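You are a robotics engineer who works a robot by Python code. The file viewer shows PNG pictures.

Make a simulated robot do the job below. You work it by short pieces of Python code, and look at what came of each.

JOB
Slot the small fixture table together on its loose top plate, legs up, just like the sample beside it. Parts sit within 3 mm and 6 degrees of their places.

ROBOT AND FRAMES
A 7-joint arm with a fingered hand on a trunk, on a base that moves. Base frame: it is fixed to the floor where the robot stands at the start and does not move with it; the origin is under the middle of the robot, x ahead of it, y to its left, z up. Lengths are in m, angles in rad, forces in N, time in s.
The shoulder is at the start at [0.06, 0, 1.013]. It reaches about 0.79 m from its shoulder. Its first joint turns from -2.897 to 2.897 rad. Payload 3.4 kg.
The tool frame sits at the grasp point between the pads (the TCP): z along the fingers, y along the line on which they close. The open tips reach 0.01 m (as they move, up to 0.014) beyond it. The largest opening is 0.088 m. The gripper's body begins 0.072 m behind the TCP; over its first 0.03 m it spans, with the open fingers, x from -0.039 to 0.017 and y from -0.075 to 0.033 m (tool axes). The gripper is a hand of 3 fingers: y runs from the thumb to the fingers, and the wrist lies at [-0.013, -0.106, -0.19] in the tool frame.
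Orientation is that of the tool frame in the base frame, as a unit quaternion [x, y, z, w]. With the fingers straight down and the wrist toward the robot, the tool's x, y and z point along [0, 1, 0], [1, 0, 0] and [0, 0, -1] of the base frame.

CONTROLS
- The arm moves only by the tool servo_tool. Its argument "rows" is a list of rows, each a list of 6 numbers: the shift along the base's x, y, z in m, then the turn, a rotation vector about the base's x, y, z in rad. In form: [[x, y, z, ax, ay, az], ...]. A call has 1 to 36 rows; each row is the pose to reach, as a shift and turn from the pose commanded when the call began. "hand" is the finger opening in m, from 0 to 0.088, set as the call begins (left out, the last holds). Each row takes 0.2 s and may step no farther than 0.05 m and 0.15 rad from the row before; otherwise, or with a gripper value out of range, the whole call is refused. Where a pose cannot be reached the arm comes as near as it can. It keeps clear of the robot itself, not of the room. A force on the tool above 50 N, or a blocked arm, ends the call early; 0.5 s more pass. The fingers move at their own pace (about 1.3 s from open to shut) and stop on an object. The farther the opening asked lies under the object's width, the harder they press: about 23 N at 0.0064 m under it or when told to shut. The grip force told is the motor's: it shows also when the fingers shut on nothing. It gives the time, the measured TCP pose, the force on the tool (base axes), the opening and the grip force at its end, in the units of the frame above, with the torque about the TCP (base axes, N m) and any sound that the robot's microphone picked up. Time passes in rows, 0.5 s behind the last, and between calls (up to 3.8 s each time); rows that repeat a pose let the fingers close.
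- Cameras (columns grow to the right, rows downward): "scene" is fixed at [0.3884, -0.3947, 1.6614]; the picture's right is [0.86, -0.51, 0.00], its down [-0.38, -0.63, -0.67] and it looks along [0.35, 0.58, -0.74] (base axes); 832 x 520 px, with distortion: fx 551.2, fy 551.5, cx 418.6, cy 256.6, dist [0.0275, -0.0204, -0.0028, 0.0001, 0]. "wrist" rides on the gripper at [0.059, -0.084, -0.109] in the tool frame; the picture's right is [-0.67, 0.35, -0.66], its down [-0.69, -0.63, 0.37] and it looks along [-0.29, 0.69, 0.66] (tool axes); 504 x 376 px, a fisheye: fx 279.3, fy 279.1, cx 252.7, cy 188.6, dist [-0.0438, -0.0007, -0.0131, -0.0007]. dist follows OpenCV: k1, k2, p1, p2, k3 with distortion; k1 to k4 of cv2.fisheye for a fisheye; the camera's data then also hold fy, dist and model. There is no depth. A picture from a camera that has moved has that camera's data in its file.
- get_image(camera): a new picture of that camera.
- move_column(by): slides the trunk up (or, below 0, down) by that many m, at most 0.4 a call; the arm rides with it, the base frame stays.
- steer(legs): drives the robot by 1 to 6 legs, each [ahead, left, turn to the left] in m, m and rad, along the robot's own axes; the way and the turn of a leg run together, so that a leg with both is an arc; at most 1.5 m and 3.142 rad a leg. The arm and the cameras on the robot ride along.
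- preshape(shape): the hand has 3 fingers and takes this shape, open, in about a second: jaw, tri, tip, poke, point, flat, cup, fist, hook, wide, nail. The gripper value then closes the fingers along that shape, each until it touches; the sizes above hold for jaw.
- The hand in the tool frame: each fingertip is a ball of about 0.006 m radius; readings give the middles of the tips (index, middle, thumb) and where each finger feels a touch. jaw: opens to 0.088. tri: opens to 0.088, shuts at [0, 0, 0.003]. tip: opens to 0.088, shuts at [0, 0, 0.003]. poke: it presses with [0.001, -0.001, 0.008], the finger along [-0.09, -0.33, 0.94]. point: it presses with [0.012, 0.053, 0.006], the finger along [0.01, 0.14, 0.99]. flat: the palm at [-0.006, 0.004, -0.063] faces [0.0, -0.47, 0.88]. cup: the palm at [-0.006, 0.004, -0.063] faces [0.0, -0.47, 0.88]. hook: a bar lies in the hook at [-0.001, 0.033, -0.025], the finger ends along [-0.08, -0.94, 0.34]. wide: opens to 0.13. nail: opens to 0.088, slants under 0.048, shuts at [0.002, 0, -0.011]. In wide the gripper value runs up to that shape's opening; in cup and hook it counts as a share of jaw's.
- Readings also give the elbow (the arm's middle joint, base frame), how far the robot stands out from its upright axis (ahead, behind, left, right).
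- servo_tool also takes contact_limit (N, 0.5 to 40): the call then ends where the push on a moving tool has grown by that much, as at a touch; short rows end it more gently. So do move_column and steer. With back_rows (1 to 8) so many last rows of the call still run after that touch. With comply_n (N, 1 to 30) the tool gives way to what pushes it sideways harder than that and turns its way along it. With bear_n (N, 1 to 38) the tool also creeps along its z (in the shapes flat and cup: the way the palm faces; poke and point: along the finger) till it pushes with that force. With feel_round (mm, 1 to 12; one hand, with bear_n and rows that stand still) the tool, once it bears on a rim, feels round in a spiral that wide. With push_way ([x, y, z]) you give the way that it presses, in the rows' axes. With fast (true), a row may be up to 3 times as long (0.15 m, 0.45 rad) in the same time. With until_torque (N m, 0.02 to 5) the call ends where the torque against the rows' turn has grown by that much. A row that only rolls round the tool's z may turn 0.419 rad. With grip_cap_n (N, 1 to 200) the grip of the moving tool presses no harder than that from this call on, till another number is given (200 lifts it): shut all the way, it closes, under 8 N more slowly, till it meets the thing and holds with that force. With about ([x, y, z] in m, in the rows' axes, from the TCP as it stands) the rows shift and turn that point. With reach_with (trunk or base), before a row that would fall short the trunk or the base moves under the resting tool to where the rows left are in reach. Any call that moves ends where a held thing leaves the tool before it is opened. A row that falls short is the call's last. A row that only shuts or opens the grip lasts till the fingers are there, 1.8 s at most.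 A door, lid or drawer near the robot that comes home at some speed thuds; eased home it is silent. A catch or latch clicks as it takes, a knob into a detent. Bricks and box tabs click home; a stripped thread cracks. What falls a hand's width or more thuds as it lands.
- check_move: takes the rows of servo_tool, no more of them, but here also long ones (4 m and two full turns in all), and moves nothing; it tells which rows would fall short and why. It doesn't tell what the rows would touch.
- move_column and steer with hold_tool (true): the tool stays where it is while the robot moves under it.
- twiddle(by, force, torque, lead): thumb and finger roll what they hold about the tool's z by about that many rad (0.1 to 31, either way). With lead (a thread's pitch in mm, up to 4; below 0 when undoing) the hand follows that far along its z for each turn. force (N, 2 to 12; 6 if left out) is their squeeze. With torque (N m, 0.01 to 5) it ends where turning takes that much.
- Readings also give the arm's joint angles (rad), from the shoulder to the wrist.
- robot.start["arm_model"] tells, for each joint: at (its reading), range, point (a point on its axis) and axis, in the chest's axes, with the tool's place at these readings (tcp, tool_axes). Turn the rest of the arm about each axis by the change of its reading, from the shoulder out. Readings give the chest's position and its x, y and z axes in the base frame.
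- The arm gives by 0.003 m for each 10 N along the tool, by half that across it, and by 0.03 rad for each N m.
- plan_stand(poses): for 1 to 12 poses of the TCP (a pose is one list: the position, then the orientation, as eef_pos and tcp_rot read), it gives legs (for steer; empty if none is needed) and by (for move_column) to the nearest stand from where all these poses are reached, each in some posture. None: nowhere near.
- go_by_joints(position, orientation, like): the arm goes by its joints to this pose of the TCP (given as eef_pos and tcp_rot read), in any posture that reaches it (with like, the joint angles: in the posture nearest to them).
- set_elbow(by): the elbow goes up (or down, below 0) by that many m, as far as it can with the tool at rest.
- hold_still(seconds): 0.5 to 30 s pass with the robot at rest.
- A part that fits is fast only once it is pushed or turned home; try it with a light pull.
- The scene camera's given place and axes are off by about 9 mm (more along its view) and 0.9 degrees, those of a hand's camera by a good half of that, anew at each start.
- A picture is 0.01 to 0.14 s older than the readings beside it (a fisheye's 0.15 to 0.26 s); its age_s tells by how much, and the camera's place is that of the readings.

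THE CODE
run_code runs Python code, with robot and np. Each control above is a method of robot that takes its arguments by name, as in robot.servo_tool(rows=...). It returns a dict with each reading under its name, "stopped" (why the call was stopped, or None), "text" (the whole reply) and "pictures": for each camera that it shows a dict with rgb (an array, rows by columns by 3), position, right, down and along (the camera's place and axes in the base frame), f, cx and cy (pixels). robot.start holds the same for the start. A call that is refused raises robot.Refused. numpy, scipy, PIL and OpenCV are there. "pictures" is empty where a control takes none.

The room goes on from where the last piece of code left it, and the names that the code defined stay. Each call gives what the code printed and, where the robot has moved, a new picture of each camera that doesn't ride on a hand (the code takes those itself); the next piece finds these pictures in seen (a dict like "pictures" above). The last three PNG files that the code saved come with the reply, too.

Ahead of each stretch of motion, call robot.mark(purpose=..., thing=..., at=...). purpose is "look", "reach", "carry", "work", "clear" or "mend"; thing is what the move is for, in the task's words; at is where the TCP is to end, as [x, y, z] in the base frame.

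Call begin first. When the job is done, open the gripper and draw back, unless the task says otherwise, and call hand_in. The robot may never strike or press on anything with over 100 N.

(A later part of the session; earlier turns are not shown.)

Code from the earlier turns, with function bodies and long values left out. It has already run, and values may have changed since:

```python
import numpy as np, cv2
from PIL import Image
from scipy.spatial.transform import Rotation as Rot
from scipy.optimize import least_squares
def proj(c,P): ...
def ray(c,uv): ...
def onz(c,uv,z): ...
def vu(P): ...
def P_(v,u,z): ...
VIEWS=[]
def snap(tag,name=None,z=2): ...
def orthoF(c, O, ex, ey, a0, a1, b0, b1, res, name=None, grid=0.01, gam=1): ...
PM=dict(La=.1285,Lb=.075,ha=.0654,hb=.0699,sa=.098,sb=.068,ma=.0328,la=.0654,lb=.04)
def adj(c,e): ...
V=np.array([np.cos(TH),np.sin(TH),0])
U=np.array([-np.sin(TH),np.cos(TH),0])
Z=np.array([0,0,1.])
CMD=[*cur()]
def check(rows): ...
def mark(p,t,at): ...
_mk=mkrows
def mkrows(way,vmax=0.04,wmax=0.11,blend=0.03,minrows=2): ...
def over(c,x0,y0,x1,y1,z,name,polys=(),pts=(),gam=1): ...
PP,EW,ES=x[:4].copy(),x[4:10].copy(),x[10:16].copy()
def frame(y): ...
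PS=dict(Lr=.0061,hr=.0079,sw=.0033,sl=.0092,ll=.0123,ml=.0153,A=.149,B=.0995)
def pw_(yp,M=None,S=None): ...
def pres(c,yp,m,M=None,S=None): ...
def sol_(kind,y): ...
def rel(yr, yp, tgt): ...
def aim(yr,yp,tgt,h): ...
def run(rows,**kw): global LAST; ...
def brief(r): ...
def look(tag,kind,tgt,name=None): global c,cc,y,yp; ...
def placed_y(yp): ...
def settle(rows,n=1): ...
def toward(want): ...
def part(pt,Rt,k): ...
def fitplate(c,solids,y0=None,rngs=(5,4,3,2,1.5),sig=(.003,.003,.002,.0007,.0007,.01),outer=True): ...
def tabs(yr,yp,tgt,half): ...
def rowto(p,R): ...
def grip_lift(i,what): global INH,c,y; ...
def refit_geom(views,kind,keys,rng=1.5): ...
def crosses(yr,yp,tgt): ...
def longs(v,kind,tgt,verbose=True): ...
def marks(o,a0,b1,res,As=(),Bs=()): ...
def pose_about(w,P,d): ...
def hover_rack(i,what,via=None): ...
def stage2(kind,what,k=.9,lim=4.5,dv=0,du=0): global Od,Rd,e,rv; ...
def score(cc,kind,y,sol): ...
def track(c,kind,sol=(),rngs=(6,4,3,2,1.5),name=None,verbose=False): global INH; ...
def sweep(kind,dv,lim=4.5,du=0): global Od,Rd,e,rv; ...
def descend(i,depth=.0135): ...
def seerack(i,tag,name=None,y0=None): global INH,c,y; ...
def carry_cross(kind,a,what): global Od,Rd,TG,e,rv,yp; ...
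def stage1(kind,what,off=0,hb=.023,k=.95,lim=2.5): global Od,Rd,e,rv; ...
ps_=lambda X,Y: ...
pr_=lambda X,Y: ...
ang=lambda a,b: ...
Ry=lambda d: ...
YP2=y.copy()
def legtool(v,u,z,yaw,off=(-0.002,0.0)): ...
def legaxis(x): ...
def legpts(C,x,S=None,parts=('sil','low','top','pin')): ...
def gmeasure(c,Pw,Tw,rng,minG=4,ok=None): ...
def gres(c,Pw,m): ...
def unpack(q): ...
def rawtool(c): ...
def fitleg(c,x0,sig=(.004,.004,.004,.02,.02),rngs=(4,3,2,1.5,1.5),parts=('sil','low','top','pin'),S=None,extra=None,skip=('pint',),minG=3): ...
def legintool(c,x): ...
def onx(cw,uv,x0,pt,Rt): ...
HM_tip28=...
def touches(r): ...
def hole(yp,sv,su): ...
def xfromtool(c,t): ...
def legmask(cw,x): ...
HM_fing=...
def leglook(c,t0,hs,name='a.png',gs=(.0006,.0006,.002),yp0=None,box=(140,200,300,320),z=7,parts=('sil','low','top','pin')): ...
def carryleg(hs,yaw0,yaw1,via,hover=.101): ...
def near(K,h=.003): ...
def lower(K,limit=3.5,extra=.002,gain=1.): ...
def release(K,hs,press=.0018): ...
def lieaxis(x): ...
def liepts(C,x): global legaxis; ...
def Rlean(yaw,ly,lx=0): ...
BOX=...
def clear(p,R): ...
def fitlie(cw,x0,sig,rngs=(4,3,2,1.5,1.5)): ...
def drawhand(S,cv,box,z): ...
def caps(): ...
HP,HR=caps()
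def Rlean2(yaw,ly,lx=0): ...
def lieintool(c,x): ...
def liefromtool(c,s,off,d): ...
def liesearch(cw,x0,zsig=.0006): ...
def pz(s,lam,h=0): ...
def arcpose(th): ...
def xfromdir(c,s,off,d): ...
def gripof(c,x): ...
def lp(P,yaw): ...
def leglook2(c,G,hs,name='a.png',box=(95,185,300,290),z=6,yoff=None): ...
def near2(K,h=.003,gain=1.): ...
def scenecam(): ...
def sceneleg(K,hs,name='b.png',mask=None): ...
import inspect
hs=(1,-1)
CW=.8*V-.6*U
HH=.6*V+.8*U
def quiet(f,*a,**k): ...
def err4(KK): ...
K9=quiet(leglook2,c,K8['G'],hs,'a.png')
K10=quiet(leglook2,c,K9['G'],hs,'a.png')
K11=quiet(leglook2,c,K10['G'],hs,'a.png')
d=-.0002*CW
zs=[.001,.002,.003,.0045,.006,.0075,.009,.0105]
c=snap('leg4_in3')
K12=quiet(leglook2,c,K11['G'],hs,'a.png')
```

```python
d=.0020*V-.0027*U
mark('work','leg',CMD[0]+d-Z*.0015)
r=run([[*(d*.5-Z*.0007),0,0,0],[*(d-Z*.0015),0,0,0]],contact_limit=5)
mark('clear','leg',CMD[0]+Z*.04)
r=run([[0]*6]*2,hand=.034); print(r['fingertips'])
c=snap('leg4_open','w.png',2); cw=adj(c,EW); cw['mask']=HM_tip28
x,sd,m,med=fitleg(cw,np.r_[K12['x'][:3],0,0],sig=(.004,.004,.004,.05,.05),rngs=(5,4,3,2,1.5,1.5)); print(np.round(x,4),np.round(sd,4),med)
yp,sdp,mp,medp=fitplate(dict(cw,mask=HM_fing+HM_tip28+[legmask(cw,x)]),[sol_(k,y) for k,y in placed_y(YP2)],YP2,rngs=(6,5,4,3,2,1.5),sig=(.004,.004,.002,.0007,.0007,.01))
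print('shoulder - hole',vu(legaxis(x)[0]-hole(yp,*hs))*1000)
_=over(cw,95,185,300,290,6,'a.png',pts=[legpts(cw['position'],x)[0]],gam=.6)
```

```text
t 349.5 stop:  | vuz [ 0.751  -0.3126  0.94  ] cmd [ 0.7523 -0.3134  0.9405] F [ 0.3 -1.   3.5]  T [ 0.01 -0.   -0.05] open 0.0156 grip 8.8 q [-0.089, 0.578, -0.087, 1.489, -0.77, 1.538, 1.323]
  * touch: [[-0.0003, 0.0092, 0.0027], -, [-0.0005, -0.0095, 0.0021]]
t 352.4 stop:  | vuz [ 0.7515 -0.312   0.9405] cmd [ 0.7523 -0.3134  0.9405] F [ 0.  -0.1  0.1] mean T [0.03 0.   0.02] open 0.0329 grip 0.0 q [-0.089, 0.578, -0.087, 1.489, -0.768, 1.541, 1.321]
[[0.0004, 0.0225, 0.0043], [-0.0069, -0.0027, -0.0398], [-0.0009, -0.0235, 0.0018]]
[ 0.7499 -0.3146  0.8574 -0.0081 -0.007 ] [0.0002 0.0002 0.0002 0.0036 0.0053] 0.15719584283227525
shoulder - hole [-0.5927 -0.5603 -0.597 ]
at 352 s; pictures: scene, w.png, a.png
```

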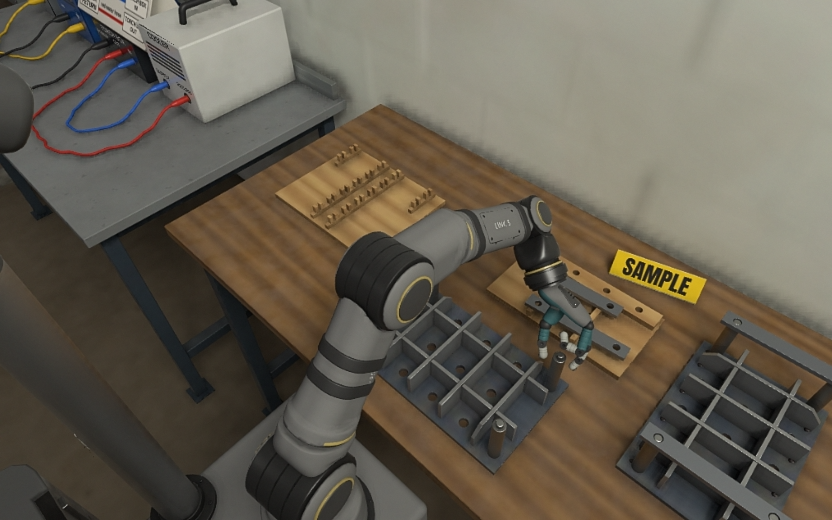

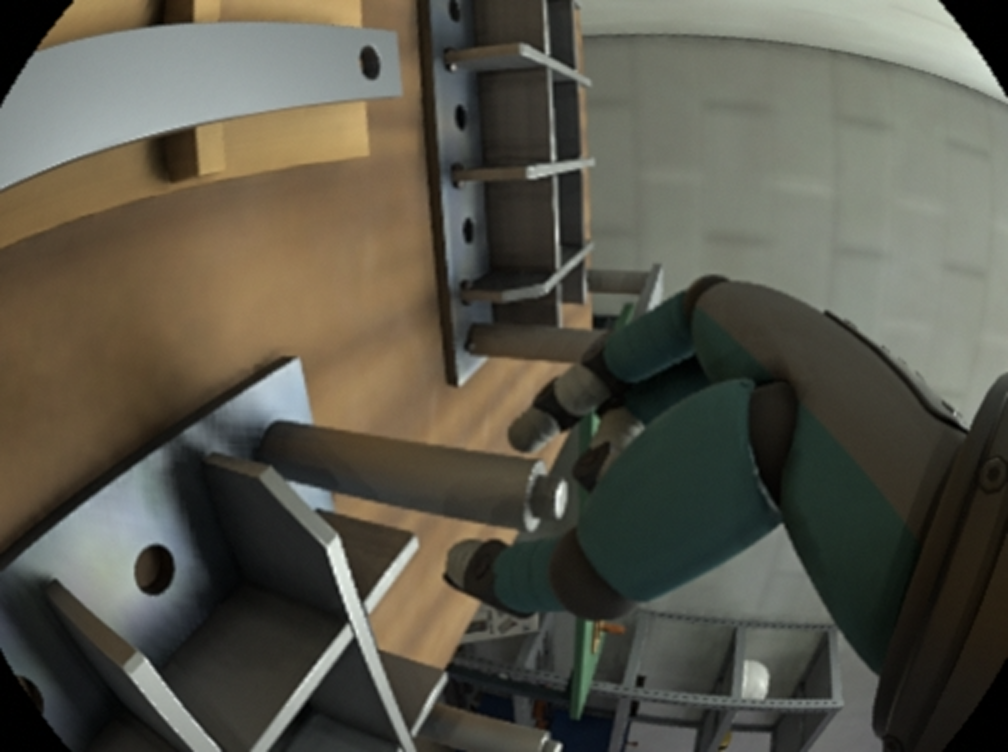

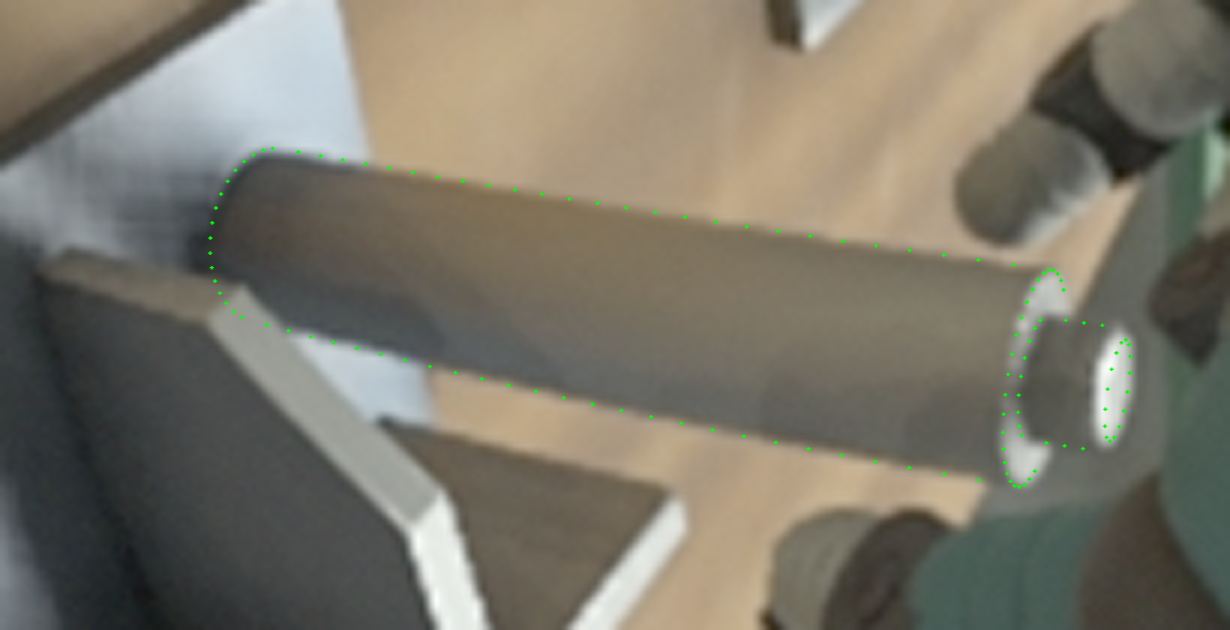

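```python
S=scenecam()
orthoF(S,P_(0,0,0.884),-U,V,0.10,0.42,0.80,1.02,0.00028,'a.png',gam=.7)
print([(i,v['tag']) for i,v in enumerate(VIEWS)][-70:])
print(PS,PM)
```

```text
[(84, 'adjG7'), (85, 'insG'), (86, 'relG'), (87, 'stand2'), (88, 'st2'), (89, 'leg4_hover'), (90, 'leg4_at'), (91, 'leg4_lift'), (92, 'fallen'), (93, 'fallen2'), (94, 'leg3_hover'), (95, 'leg3_at'), (96, 'leg3_grip'), (97, 'leg3_lift5'), (98, 'leg3_over'), (99, 'leg3_near'), (100, 'leg3_in'), (101, 'leg3_down'), (102, 'leg3_open'), (103, 'leg1_at'), (104, 'leg1_at2'), (105, 'leg1_grip'), (106, 'leg1_over'), (107, 'leg1_near'), (108, 'leg1_in'), (109, 'leg_open'), (110, 'leg2_at'), (111, 'leg2_at2'), (112, 'leg2_grip'), (113, 'leg2_over'), (114, 'leg2_near'), (115, 'leg2_in'), (116, 'leg_open'), (117, 'fall_hover'), (118, 'fall_at'), (119, 'fall_grip'), (120, 'fall_up'), (121, 'fallen3'), (122, 'fall2_hover'), (123, 'fall2_at'), (124, 'fall2_grip'), (125, 'fall2_lift'), (126, 'fall3_hover'), (127, 'fall3_at'), (128, 'fall3_grip'), (129, 'fall3_grip2'), (130, 'fall3_lift'), (131, 'fall3_lift2'), (132, 'fall_down'), (133, 'fall4_at'), (134, 'fall4_grip'), (135, 'fall4_45'), (136, 'fall4_90'), (137, 'leg4_over'), (138, 'leg4_near'), (139, 'leg4_in'), (140, 'leg4_up'), (141, 'leg4_in2'), (142, 'rim2'), (143, 'leg4_up2'), (144, 'leg4_up3'), (145, 'leg4_up4'), (146, 'leg4_up5'), (147, 'leg4_up5'), (148, 'leg4_up5'), (149, 'leg4_up6'), (150, 'leg4_up7'), (151, 'leg4_up8'), (152, 'leg4_in3'), (153, 'leg4_open')]
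{'Lr': 0.005860052622279345, 'hr': 0.007654866412042753, 'sw': 0.0030420517669123843, 'sl': 0.0089523700510289, 'll': 0.011963553849999939, 'ml': 0.014927445519355416, 'A': 0.14859646369000448, 'B': 0.09925204446051933} {'La': 0.12873325183549258, 'Lb': 0.07435723607689768, 'ha': 0.06537742229144289, 'hb': 0.06940945607112199, 'sa': 0.09810636140916254, 'sb': 0.06745805466940123, 'ma': 0.03271190570383262, 'la': 0.06538141765353389, 'lb': 0.0396372331167238}
at 352 s; pictures: a.png
```

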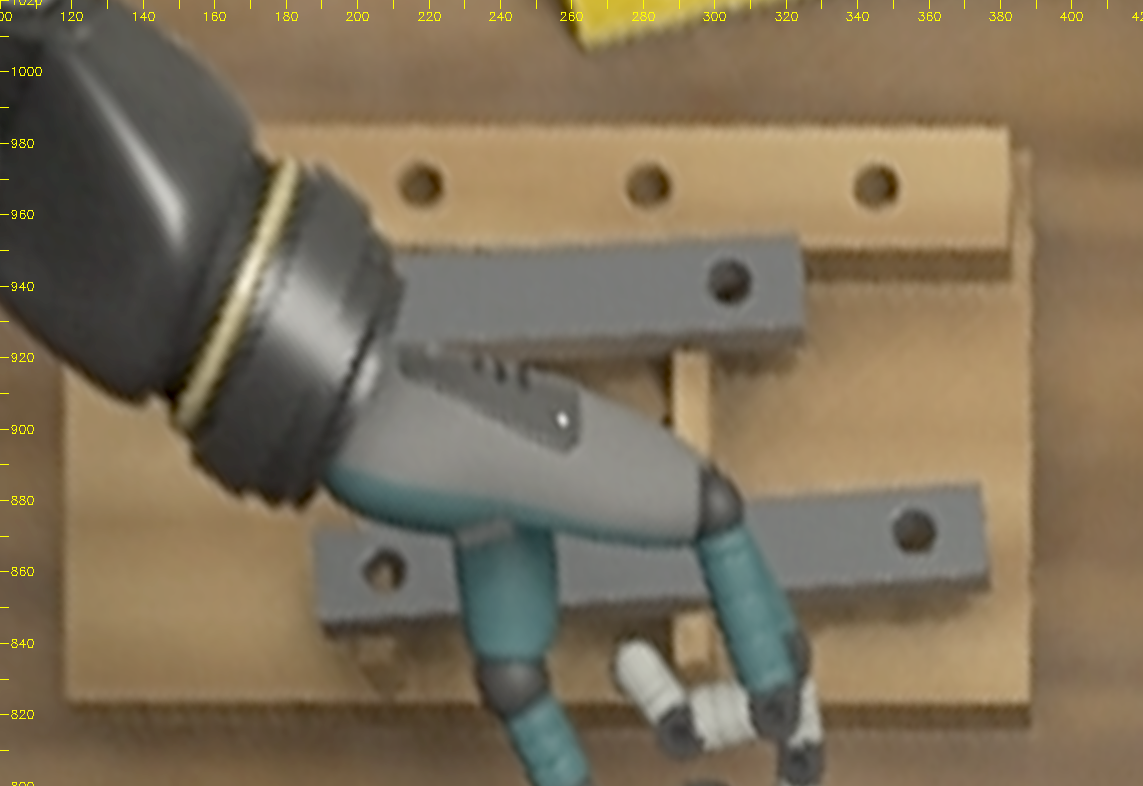

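```python
BR=dict(a=.094,b=.012,t=.007,hx=.07436,r=.00586)
def barpts(C,y,S=None,parts=('top','bot','hole')):
    S=S or BR; O,R=frame(y); c=R.T@(C-O); P=[];T=[];K=[]
    def seg(k,p,q,n):
        p=np.array(p,float);q=np.array(q,float); s=np.linspace(.04 if n>8 else .15,.96 if n>8 else .85,n); P.append(p+s[:,None]*(q-p)); T.append(np.tile((q-p)/np.linalg.norm(q-p),(n,1))); K.extend([k]*n)
    a,b,t=S['a'],S['b'],S['t']
    for s in(1,-1):
        seg('top',[-a,s*b,0],[a,s*b,0],40); seg('end',[s*a,-b,0],[s*a,b,0],8)
        if 'bot' in parts:
            seg('bot' if s*c[1]>b+.01 else 'hid',[-a,s*b,-t],[a,s*b,-t],40); seg('bote' if s*c[0]>a+.01 else 'hid',[s*a,-b,-t],[s*a,b,-t],8)
        if 'hole' in parts:
            th=np.linspace(0,2*np.pi,20,endpoint=False); P.append(np.c_[s*S['hx']+S['r']*np.cos(th),S['r']*np.sin(th),0*th]); T.append(np.c_[-np.sin(th),np.cos(th),0*th]); K.extend(['hole']*20)
    return O+np.concatenate(P)@R.T,np.concatenate(T)@R.T,np.array(K)
def cauchy(n):
    def loss(z):
        k=np.arange(len(z))<n; return np.array([np.where(k,np.log1p(z),z),np.where(k,1/(1+z),1),np.where(k,-1/(1+z)**2,0)])
    return loss
def fitbar(c,y0,sig=(.005,.005,.003,.003,.003,.03),rngs=(6,4,3,2,1.5),S=None,extra=None,skip=('hid',),minG=3):
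    y0=np.array(y0,float); y=y0.copy(); C=c['position']
    for rng in rngs:
        P,T,Kk=barpts(C,y,S); m=gmeasure(c,P,T,rng,minG,ok=~np.isin(Kk,skip)); n=len(m['idx'])
        s=least_squares(lambda y:np.r_[gres(c,barpts(C,y,S)[0],m)/.3,(y-y0)/sig,extra(y) if extra else []],y,x_scale=.001,loss=cauchy(n)); y=s.x
    return y,np.sqrt(np.diag(np.linalg.inv(s.jac.T@s.jac))),m,np.median(np.abs(s.fun[:n]))*.3
YB1=np.array([.939,-.231,.884,0,0,np.radians(3)]); YB2=np.array([.866,-.281,.884,0,0,np.radians(4.5)])
def vis(c,y):
    P,T,Kk=barpts(c['position'],y); return P[Kk!='hid']
ims=[]
for i in (88,89,94,103,110,117):
    c=adj(VIEWS[i],EW); ims.append(over(c,0,0,504,376,1,None,pts=[vis(c,YB1)[::3],vis(c,YB2)[::3]],gam=.7))
Image.fromarray(np.r_[np.concatenate(ims[:3],1),np.concatenate(ims[3:],1)]).save('a.png')
```

```text
at 352 s; pictures: a.png
```

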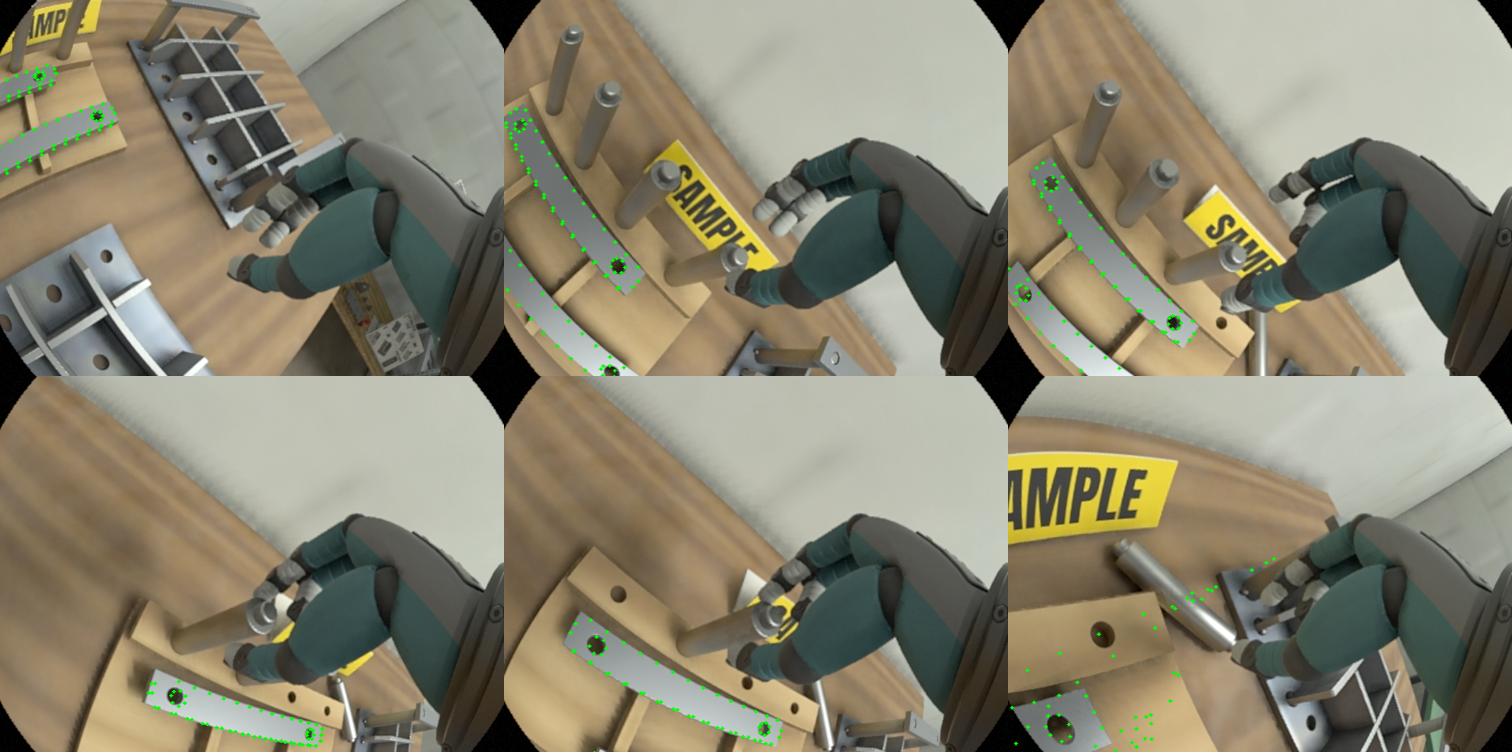

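```python
ids=[89,90,94,95,104,110,111]
cs=[dict(adj(VIEWS[i],EW),mask=HM_fing+HM_tip28) for i in ids]
ys=[]
for i,c in zip(ids,cs):
    y,sd,m,med=fitbar(c,YB1,skip=('hid','bot','bote')); ys.append(y); print(i,np.round(y,4),len(m['idx']),round(med,2))
keys=['a','b','t','r']
for it in range(3):
    ms=[]
    for c,y in zip(cs,ys):
        P,T,Kk=barpts(c['position'],y); ms.append(gmeasure(c,P,T,2.,3,ok=Kk!='hid'))
    def f(x):
        S_=dict(BR,**dict(zip(keys,x[:4]))); Y=x[4:].reshape(-1,6)
        return np.concatenate([gres(c,barpts(c['position'],y,S_)[0],m)/.3 for c,y,m in zip(cs,Y,ms)]+[((Y-YB1)/[.005,.005,.003,.005,.005,.03]).ravel()])
    n=sum(len(m['idx']) for m in ms)
    s=least_squares(f,np.r_[[BR[k] for k in keys],np.ravel(ys)],x_scale=.001,loss=cauchy(n)); BR.update(zip(keys,map(float,s.x[:4]))); ys=list(s.x[4:].reshape(-1,6))
    print(BR,np.median(np.abs(s.fun[:n]))*.3)
print(np.round(ys,4))
k=5; c=cs[k]; P,T,Kk=barpts(c['position'],ys[k])
a0=over(c,50,160,300,376,5,'a.png',pts=[P[Kk!='hid']],gam=.6)
c=dict(adj(VIEWS[153],EW),mask=HM_fing); y,sd,m,med=fitbar(c,YB2); print(np.round(y,4),np.round(sd,4),med); P,T,Kk=barpts(c['position'],y)
a0=over(c,0,0,220,120,6,'b.png',pts=[P[Kk!='hid']],gam=.6)
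```

```text
89 [ 0.9386 -0.2312  0.8849 -0.0005 -0.0009  0.0476] 115 0.14
90 [ 0.9394 -0.2294  0.8852 -0.0017 -0.0018  0.0478] 107 0.18
94 [ 0.938  -0.2305  0.8844  0.0008 -0.0004  0.0461] 112 0.12
95 [ 0.9391 -0.2302  0.8839 -0.0011 -0.0021  0.0472] 120 0.2
104 [ 0.9406 -0.2286  0.885   0.005  -0.001   0.0506] 133 0.27
110 [ 0.9392 -0.2297  0.8853  0.0042 -0.0014  0.0511] 129 0.18
111 [ 0.9375 -0.2312  0.8827  0.0012 -0.0004  0.0494] 117 0.16
{'a': 0.09408261871973607, 'b': 0.012856573255596039, 't': 0.0002919182266399245, 'hx': 0.07436, 'r': 0.006235574367389081} 0.09814755189521686
{'a': 0.09407628873057516, 'b': 0.012872972766642028, 't': -1.0300369745549493e-05, 'hx': 0.07436, 'r': 0.006260675013469804} 0.08089750982110944
{'a': 0.09407569994023465, 'b': 0.012872566083893002, 't': -1.4185950666530098e-05, 'hx': 0.07436, 'r': 0.006260768641944806} 0.08008247585496799
[[ 0.9394 -0.2312  0.8848 -0.0006 -0.002   0.0489]
 [ 0.9387 -0.2295  0.8851 -0.0007  0.0001  0.0483]
 [ 0.9388 -0.2306  0.8842  0.0017 -0.0024  0.0466]
 [ 0.9384 -0.2305  0.8837  0.0033 -0.0023  0.0502]
 [ 0.9402 -0.2294  0.8837 -0.0016  0.0006  0.0506]
 [ 0.9387 -0.2298  0.8845 -0.0015  0.0009  0.0491]
 [ 0.9383 -0.2314  0.8822 -0.0013  0.0014  0.0488]]
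[ 0.8667 -0.2859  0.8823  0.0015  0.0003  0.0773] [0.0001 0.0005 0.0002 0.0023 0.0029 0.0008] 0.11932376026350577
at 352 s; pictures: a.png, b.png
```

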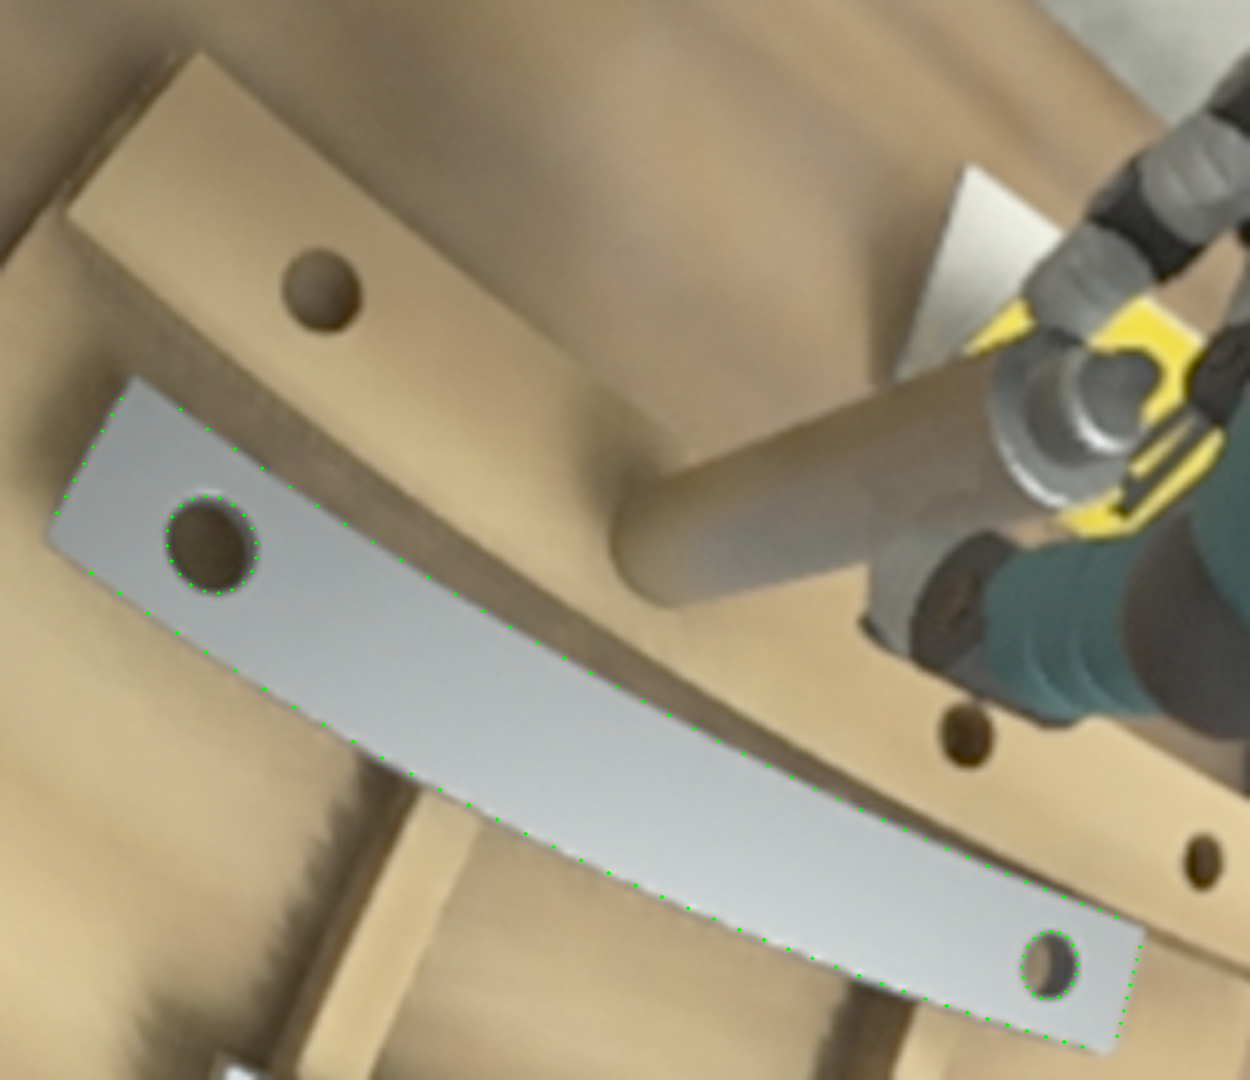

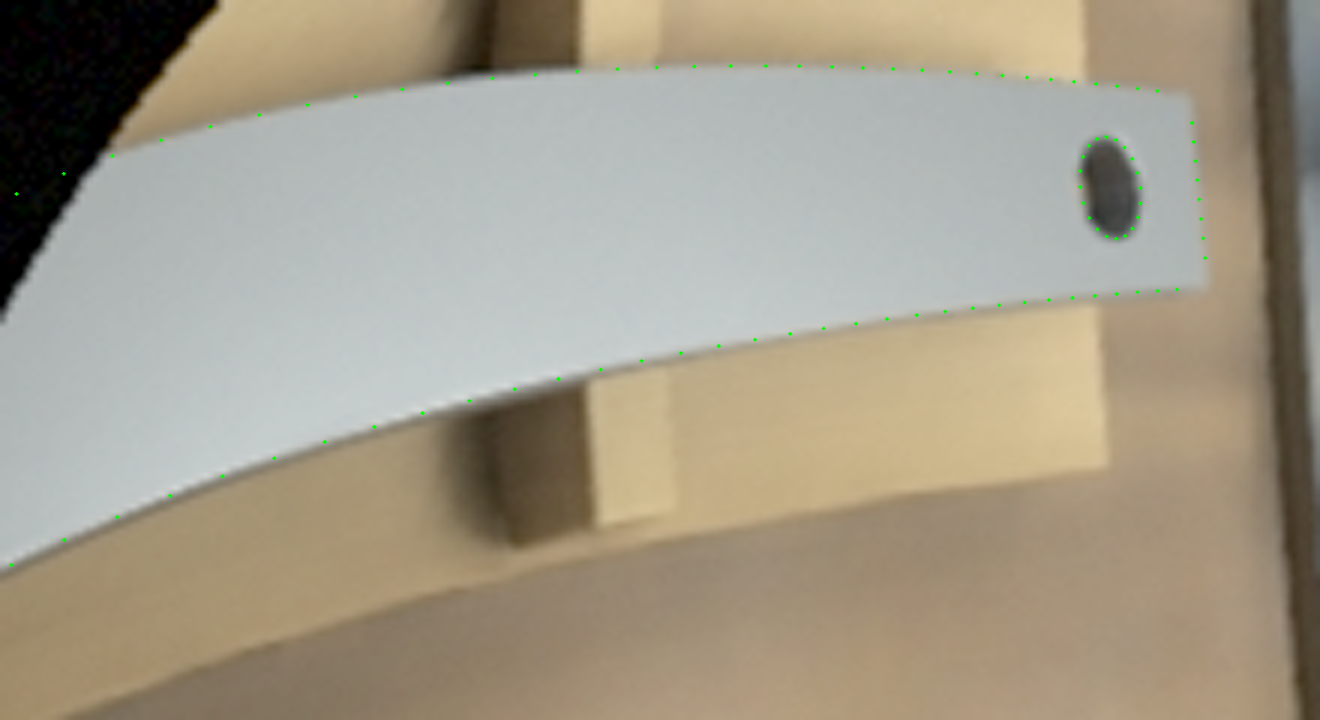

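```python
BR['t']=.007
c=dict(adj(VIEWS[88],EW),mask=HM_fing); y,sd,m,med=fitbar(c,YB2,skip=('hid','bot','bote')); print(np.round(y,4),np.round(sd,4),med, vu(c['position']))
P,T,Kk=barpts(c['position'],y); a0=over(c,0,60,140,190,8,'a.png',pts=[P[Kk!='hid']],gam=.6)
S=scenecam(); S['mask']=[[(500,180),(565,180),(600,320),(590,370),(535,370),(520,300)]]
for Y in (YB2,YB1):
    y,sd,m,med=fitbar(S,Y,sig=(.005,.005,.0002,.001,.001,.03),rngs=(3,2,1.5),skip=('hid','bot','bote')); print(np.round(y,4),np.round(sd,4),med)
    if Y is YB2: y2=y
    else: y1=y
pp=[barpts(S['position'],y) for y in (y1,y2)]
a0=over(S,510,265,650,375,9,'b.png',pts=[P[Kk!='hid'][::2] for P,T,Kk in pp],gam=.6)
c=adj(VIEWS[89],EW); a0=over(c,230,290,370,376,9,'c.png',gam=.7)
```

```text
[ 0.8646 -0.2798  0.8866  0.0007 -0.0012  0.0758] [0.0005 0.0005 0.0009 0.0029 0.003  0.0021] 0.08895963112388454 [ 0.7365 -0.2467  1.1068]
[ 0.8654 -0.2819  0.884   0.     -0.      0.0757] [0.0006 0.0002 0.0002 0.001  0.001  0.0093] 0.07519797008234558
[ 0.9373 -0.2303  0.884   0.     -0.      0.0484] [0.0008 0.0002 0.0002 0.001  0.001  0.0114] 0.12834079050610828
at 352 s; pictures: a.png, b.png, c.png
```

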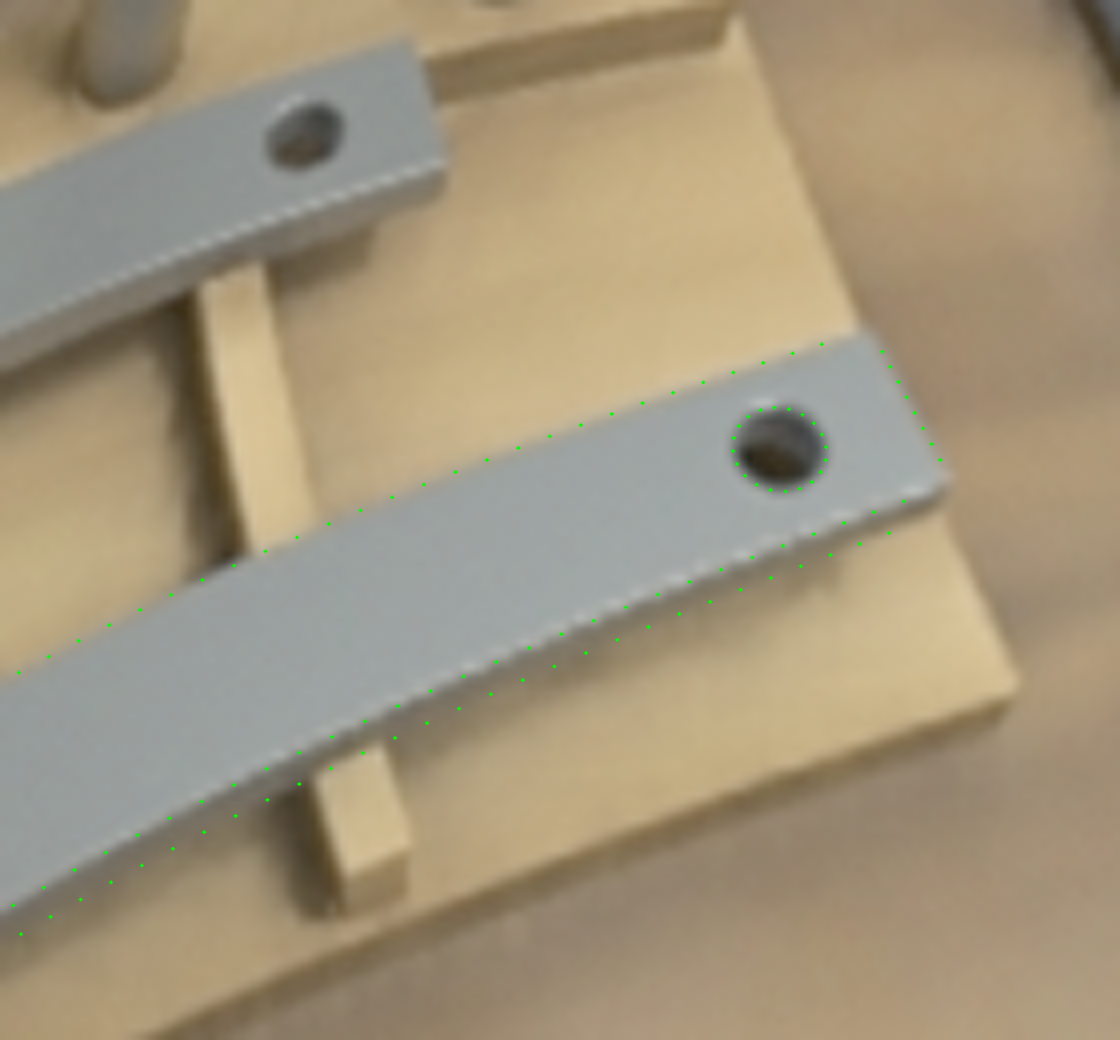

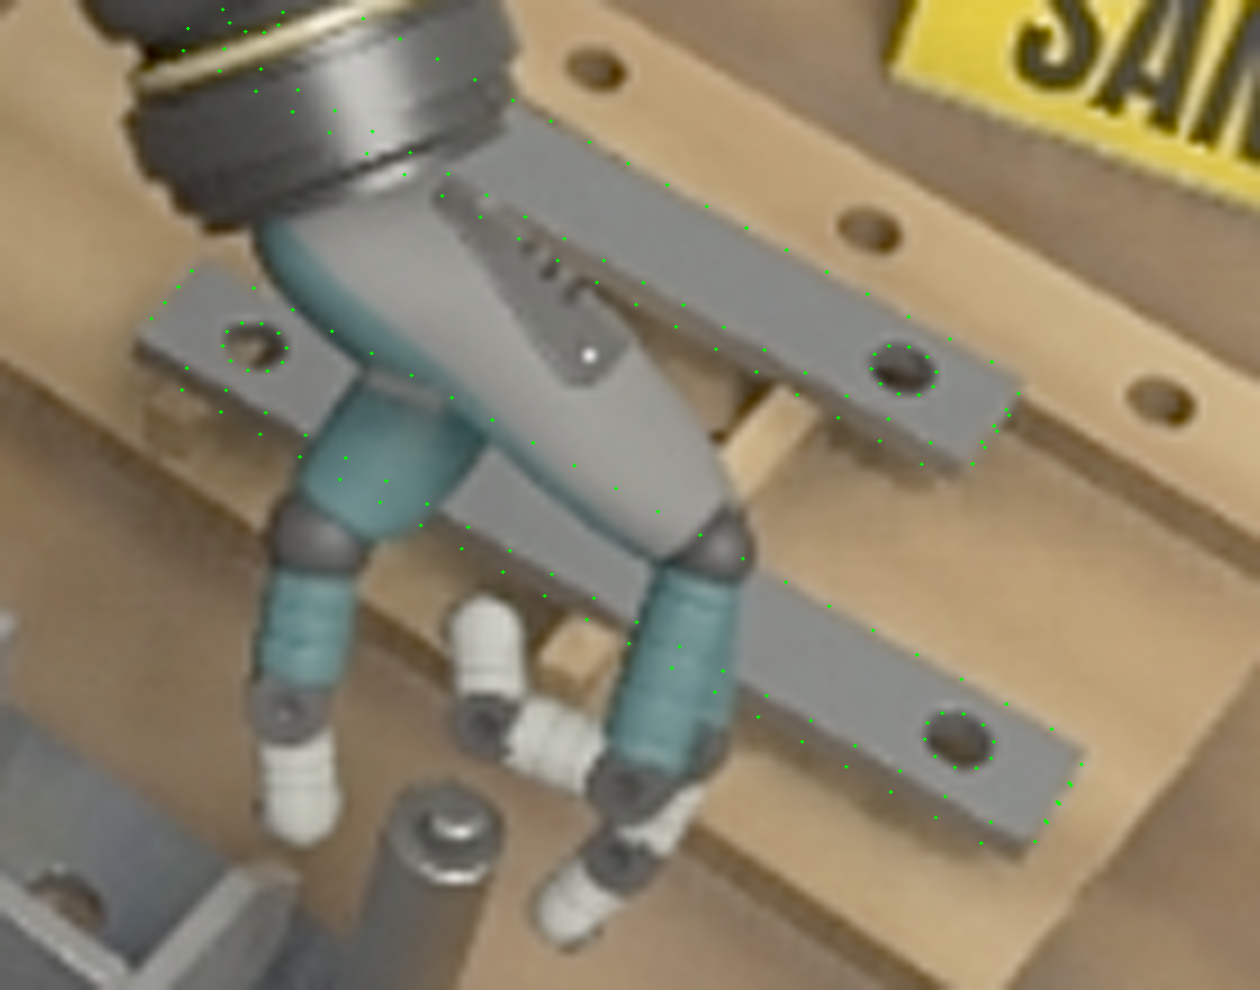

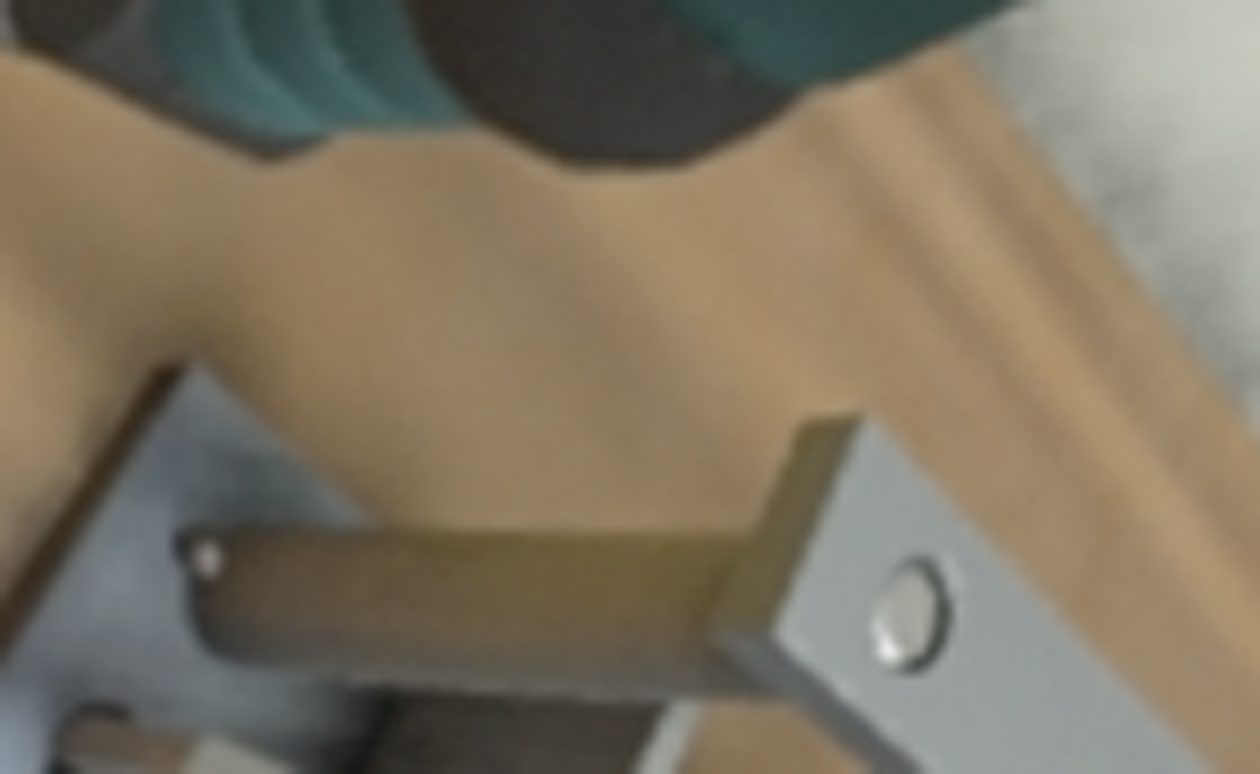

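```python
c=adj(VIEWS[89],EW)
px=lambda x,y,x0,y0,z:np.array([x0+(x+.5)/z-.5,y0+(y+.5)/z-.5])
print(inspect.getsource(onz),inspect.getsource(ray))
def drop(c,top,bot,z):
    P=np.ravel(onz(c,top,z)); f=lambda t:proj(c,P-Z*t[0])[0]-bot; s=least_squares(f,[.007]); return vu(P),s.x,s.fun
print(drop(c,px(863,412,230,290,9),px(802,421,230,290,9),.956))
print(drop(c,px(775,632,230,290,9),px(716,635,230,290,9),.956))
c=adj(VIEWS[88],EW)
print(drop(c,px(445,155,0,60,8),px(441,197,0,60,8),.8866))
# rest corners, taken at the bar's underside
for p in [(342,872),(410,845),(315,772),(383,742),(200,288),(263,262)]: print(vu(np.ravel(onz(c,px(*p,0,60,8),.8866-.0075))))
print(BOX); print(HP.shape, HR.min(),HR.max())
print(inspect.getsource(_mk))
```

```text
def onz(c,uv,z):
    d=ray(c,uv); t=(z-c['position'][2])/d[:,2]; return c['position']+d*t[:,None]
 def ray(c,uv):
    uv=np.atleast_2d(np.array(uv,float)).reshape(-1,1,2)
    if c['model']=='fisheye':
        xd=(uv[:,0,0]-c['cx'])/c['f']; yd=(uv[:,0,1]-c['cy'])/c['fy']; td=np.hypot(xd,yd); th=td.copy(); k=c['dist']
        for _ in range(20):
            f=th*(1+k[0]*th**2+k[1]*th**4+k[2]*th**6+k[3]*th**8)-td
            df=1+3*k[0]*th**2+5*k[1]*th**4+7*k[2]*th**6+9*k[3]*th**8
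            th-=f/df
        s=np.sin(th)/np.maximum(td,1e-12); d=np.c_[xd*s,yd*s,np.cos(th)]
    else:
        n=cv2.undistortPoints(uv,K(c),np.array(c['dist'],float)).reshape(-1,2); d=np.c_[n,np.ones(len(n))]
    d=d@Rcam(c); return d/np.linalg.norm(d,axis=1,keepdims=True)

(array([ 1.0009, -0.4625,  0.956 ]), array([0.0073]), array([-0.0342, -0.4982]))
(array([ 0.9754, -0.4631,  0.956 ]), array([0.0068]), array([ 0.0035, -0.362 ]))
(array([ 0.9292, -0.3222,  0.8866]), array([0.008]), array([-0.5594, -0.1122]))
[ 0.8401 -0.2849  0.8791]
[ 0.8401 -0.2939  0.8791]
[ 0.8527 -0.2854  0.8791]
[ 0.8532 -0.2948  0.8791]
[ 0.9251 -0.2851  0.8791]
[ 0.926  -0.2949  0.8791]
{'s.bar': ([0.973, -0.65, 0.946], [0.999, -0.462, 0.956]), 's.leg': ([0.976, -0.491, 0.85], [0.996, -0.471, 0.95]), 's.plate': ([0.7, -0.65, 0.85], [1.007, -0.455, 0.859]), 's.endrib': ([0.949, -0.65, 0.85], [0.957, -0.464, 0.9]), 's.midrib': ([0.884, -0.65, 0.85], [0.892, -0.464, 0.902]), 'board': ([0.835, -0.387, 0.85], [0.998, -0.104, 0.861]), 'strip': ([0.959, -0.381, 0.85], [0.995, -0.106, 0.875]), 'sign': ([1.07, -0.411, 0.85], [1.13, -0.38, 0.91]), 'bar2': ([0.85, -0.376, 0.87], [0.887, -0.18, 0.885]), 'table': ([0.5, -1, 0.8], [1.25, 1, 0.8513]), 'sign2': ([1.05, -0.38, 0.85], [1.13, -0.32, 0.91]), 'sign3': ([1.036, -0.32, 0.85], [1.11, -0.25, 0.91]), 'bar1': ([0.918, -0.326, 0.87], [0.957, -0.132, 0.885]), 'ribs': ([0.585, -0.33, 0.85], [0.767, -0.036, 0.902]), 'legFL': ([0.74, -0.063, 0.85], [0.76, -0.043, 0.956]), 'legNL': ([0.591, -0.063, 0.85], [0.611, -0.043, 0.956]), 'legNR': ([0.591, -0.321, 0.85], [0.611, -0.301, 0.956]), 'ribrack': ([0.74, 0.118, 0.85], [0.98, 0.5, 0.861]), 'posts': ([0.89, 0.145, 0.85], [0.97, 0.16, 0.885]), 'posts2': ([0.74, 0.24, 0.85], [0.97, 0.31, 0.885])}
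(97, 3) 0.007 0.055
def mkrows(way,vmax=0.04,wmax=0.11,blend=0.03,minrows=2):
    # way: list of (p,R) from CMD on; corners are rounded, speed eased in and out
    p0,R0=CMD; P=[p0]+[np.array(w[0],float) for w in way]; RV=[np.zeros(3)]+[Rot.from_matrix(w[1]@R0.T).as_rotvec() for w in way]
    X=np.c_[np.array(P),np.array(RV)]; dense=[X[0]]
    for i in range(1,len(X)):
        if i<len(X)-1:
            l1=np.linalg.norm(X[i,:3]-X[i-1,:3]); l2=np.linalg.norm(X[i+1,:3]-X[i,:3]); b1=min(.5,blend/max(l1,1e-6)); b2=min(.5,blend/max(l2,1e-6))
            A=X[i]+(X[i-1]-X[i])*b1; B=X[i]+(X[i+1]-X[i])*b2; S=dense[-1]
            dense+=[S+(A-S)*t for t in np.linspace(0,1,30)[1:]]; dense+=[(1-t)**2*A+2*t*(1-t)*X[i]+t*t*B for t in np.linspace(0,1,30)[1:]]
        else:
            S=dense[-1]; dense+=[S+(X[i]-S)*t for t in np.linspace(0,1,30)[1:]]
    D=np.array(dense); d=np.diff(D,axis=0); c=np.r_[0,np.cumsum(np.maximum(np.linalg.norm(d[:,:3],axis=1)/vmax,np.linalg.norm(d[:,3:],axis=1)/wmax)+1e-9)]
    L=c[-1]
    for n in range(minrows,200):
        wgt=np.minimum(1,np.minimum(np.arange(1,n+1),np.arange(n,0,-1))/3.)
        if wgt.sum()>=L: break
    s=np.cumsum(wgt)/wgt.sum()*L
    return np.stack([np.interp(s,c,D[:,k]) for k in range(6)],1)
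at 352 s; pictures: none, as the robot has not moved
```

```python
BR['t']=.0073
BOX['legFR']=([.740,-.321,.85],[.760,-.301,.956])
YB2=np.array([.8655,-.2815,.8843,0,0,.0765]); YB1=np.array([.9388,-.2303,.8843,0,0,.049])
yaw2=np.degrees(YB2[5]); O2,R2=frame(YB2); pg2=O2+R2[:,0]*.011-Z*.001
way=[(CMD[0]+Z*.030+V*.018,CMD[1]),(pg2+Z*.085-V*.01,Rlean2(-20,10)),(pg2+Z*.05,Ry(yaw2))]
rows=mkrows(way,vmax=.035,wmax=.13); print(len(rows))
for r_ in rows:
    p=CMD[0]+r_[:3]; R=Rot.from_rotvec(r_[3:]).as_matrix()@CMD[1]; cl=clear(p,R); k=min(cl,key=cl.get); print(np.round(vu(p),3),k,round(cl[k],4))
cl=clear(pg2,Ry(yaw2)); print({k:round(v,4) for k,v in cl.items() if v<.04})
check(rows)
for u_ in(-.053,-.3105):
    for yw in(-90,90):
        print(u_,yw); check([rows[5],rows[-1],rowto(pg2,Ry(yaw2)),rowto(pg2+Z*.1,Ry(yaw2)),rowto(P_(.77,(u_-.27)/2,.985),Ry(yw/2)),rowto(P_(.68,u_,.975),Ry(yw)),rowto(P_(.68,u_,.952),Ry(yw))])
```

```text
15
[ 0.758 -0.313  0.95 ] legFR 0.0012
[ 0.77  -0.312  0.964] legFR 0.0042
[ 0.783 -0.307  0.969] legFR 0.0142
[ 0.793 -0.302  0.97 ] legFR 0.0227
[ 0.803 -0.297  0.97 ] legFR 0.0307
[ 0.813 -0.292  0.969] legFR 0.0389
[ 0.823 -0.287  0.969] legFR 0.0473
[ 0.832 -0.282  0.969] legFR 0.0558
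[ 0.841 -0.278  0.967] legFR 0.0633
[ 0.849 -0.274  0.964] bar2 0.0689
[ 0.855 -0.272  0.959] bar2 0.0641
[ 0.859 -0.271  0.952] bar2 0.0567
[ 0.862 -0.271  0.943] bar2 0.0474
[ 0.864 -0.271  0.936] bar2 0.0413
[ 0.865 -0.271  0.933] bar2 0.0383
{'board': np.float64(0.0123), 'bar2': np.float64(-0.0073), 'table': np.float64(0.022), 'bar1': np.float64(0.0185), 'legFR': np.float64(0.0321)}
check: every row is in reach | fingertips at the last pose, as now bent (base frame): [[0.927, -0.026, 0.927], [0.904, -0.041, 0.971], [0.883, -0.043, 0.929]]
-0.053 -90
check: every row is in reach | fingertips at the last pose, as now bent (base frame): [[0.676, 0.106, 0.946], [0.662, 0.129, 0.99], [0.662, 0.151, 0.948]]
-0.053 90
check: every row is in reach | fingertips at the last pose, as now bent (base frame): [[0.664, 0.15, 0.946], [0.677, 0.127, 0.99], [0.677, 0.105, 0.948]]
-0.3105 -90
check: every row is in reach | fingertips at the last pose, as now bent (base frame): [[0.743, -0.143, 0.946], [0.73, -0.119, 0.99], [0.73, -0.098, 0.948]]
-0.3105 90
check: every row is in reach | fingertips at the last pose, as now bent (base frame): [[0.731, -0.098, 0.946], [0.745, -0.122, 0.99], [0.745, -0.144, 0.948]]
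at 352 s; pictures: scene
```

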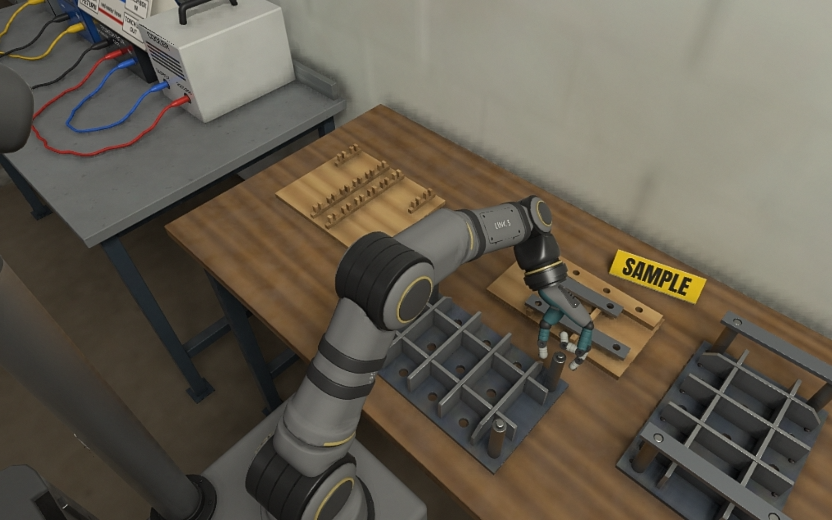

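```python
mark('reach','foot bar',pg2)
r=run(rows,hand=.05,grip_cap_n=200)
LAST=robot.preshape(shape='jaw'); brief(LAST); print(LAST['fingertips'])
c=snap('bar2_hover','w.png',2)
```

```text
t 356.0 stop:  | vuz [ 0.8642 -0.2702  0.9312] cmd [ 0.8647 -0.2705  0.9333] F [0.1 0.6 0.5]  T [-0.02 -0.03  0.02] open 0.0497 grip 0.0 q [0.66, 0.394, 0.487, 1.731, 0.03, 0.435, -0.347]
t 356.9 stop:  | vuz [ 0.864  -0.27    0.9311] cmd [ 0.8647 -0.2705  0.9333] F [-0.2 -0.1 -0.1]  T [-0.03 -0.01  0.01] open 0.0848 grip 0.1 q [0.658, 0.394, 0.487, 1.733, 0.03, 0.435, -0.346]
[[0.0052, 0.0494, 0.0027], [-0.0081, 0.043, 0.0045], [-0.0003, -0.0503, 0.0016]]
at 357 s; pictures: scene, w.png
```

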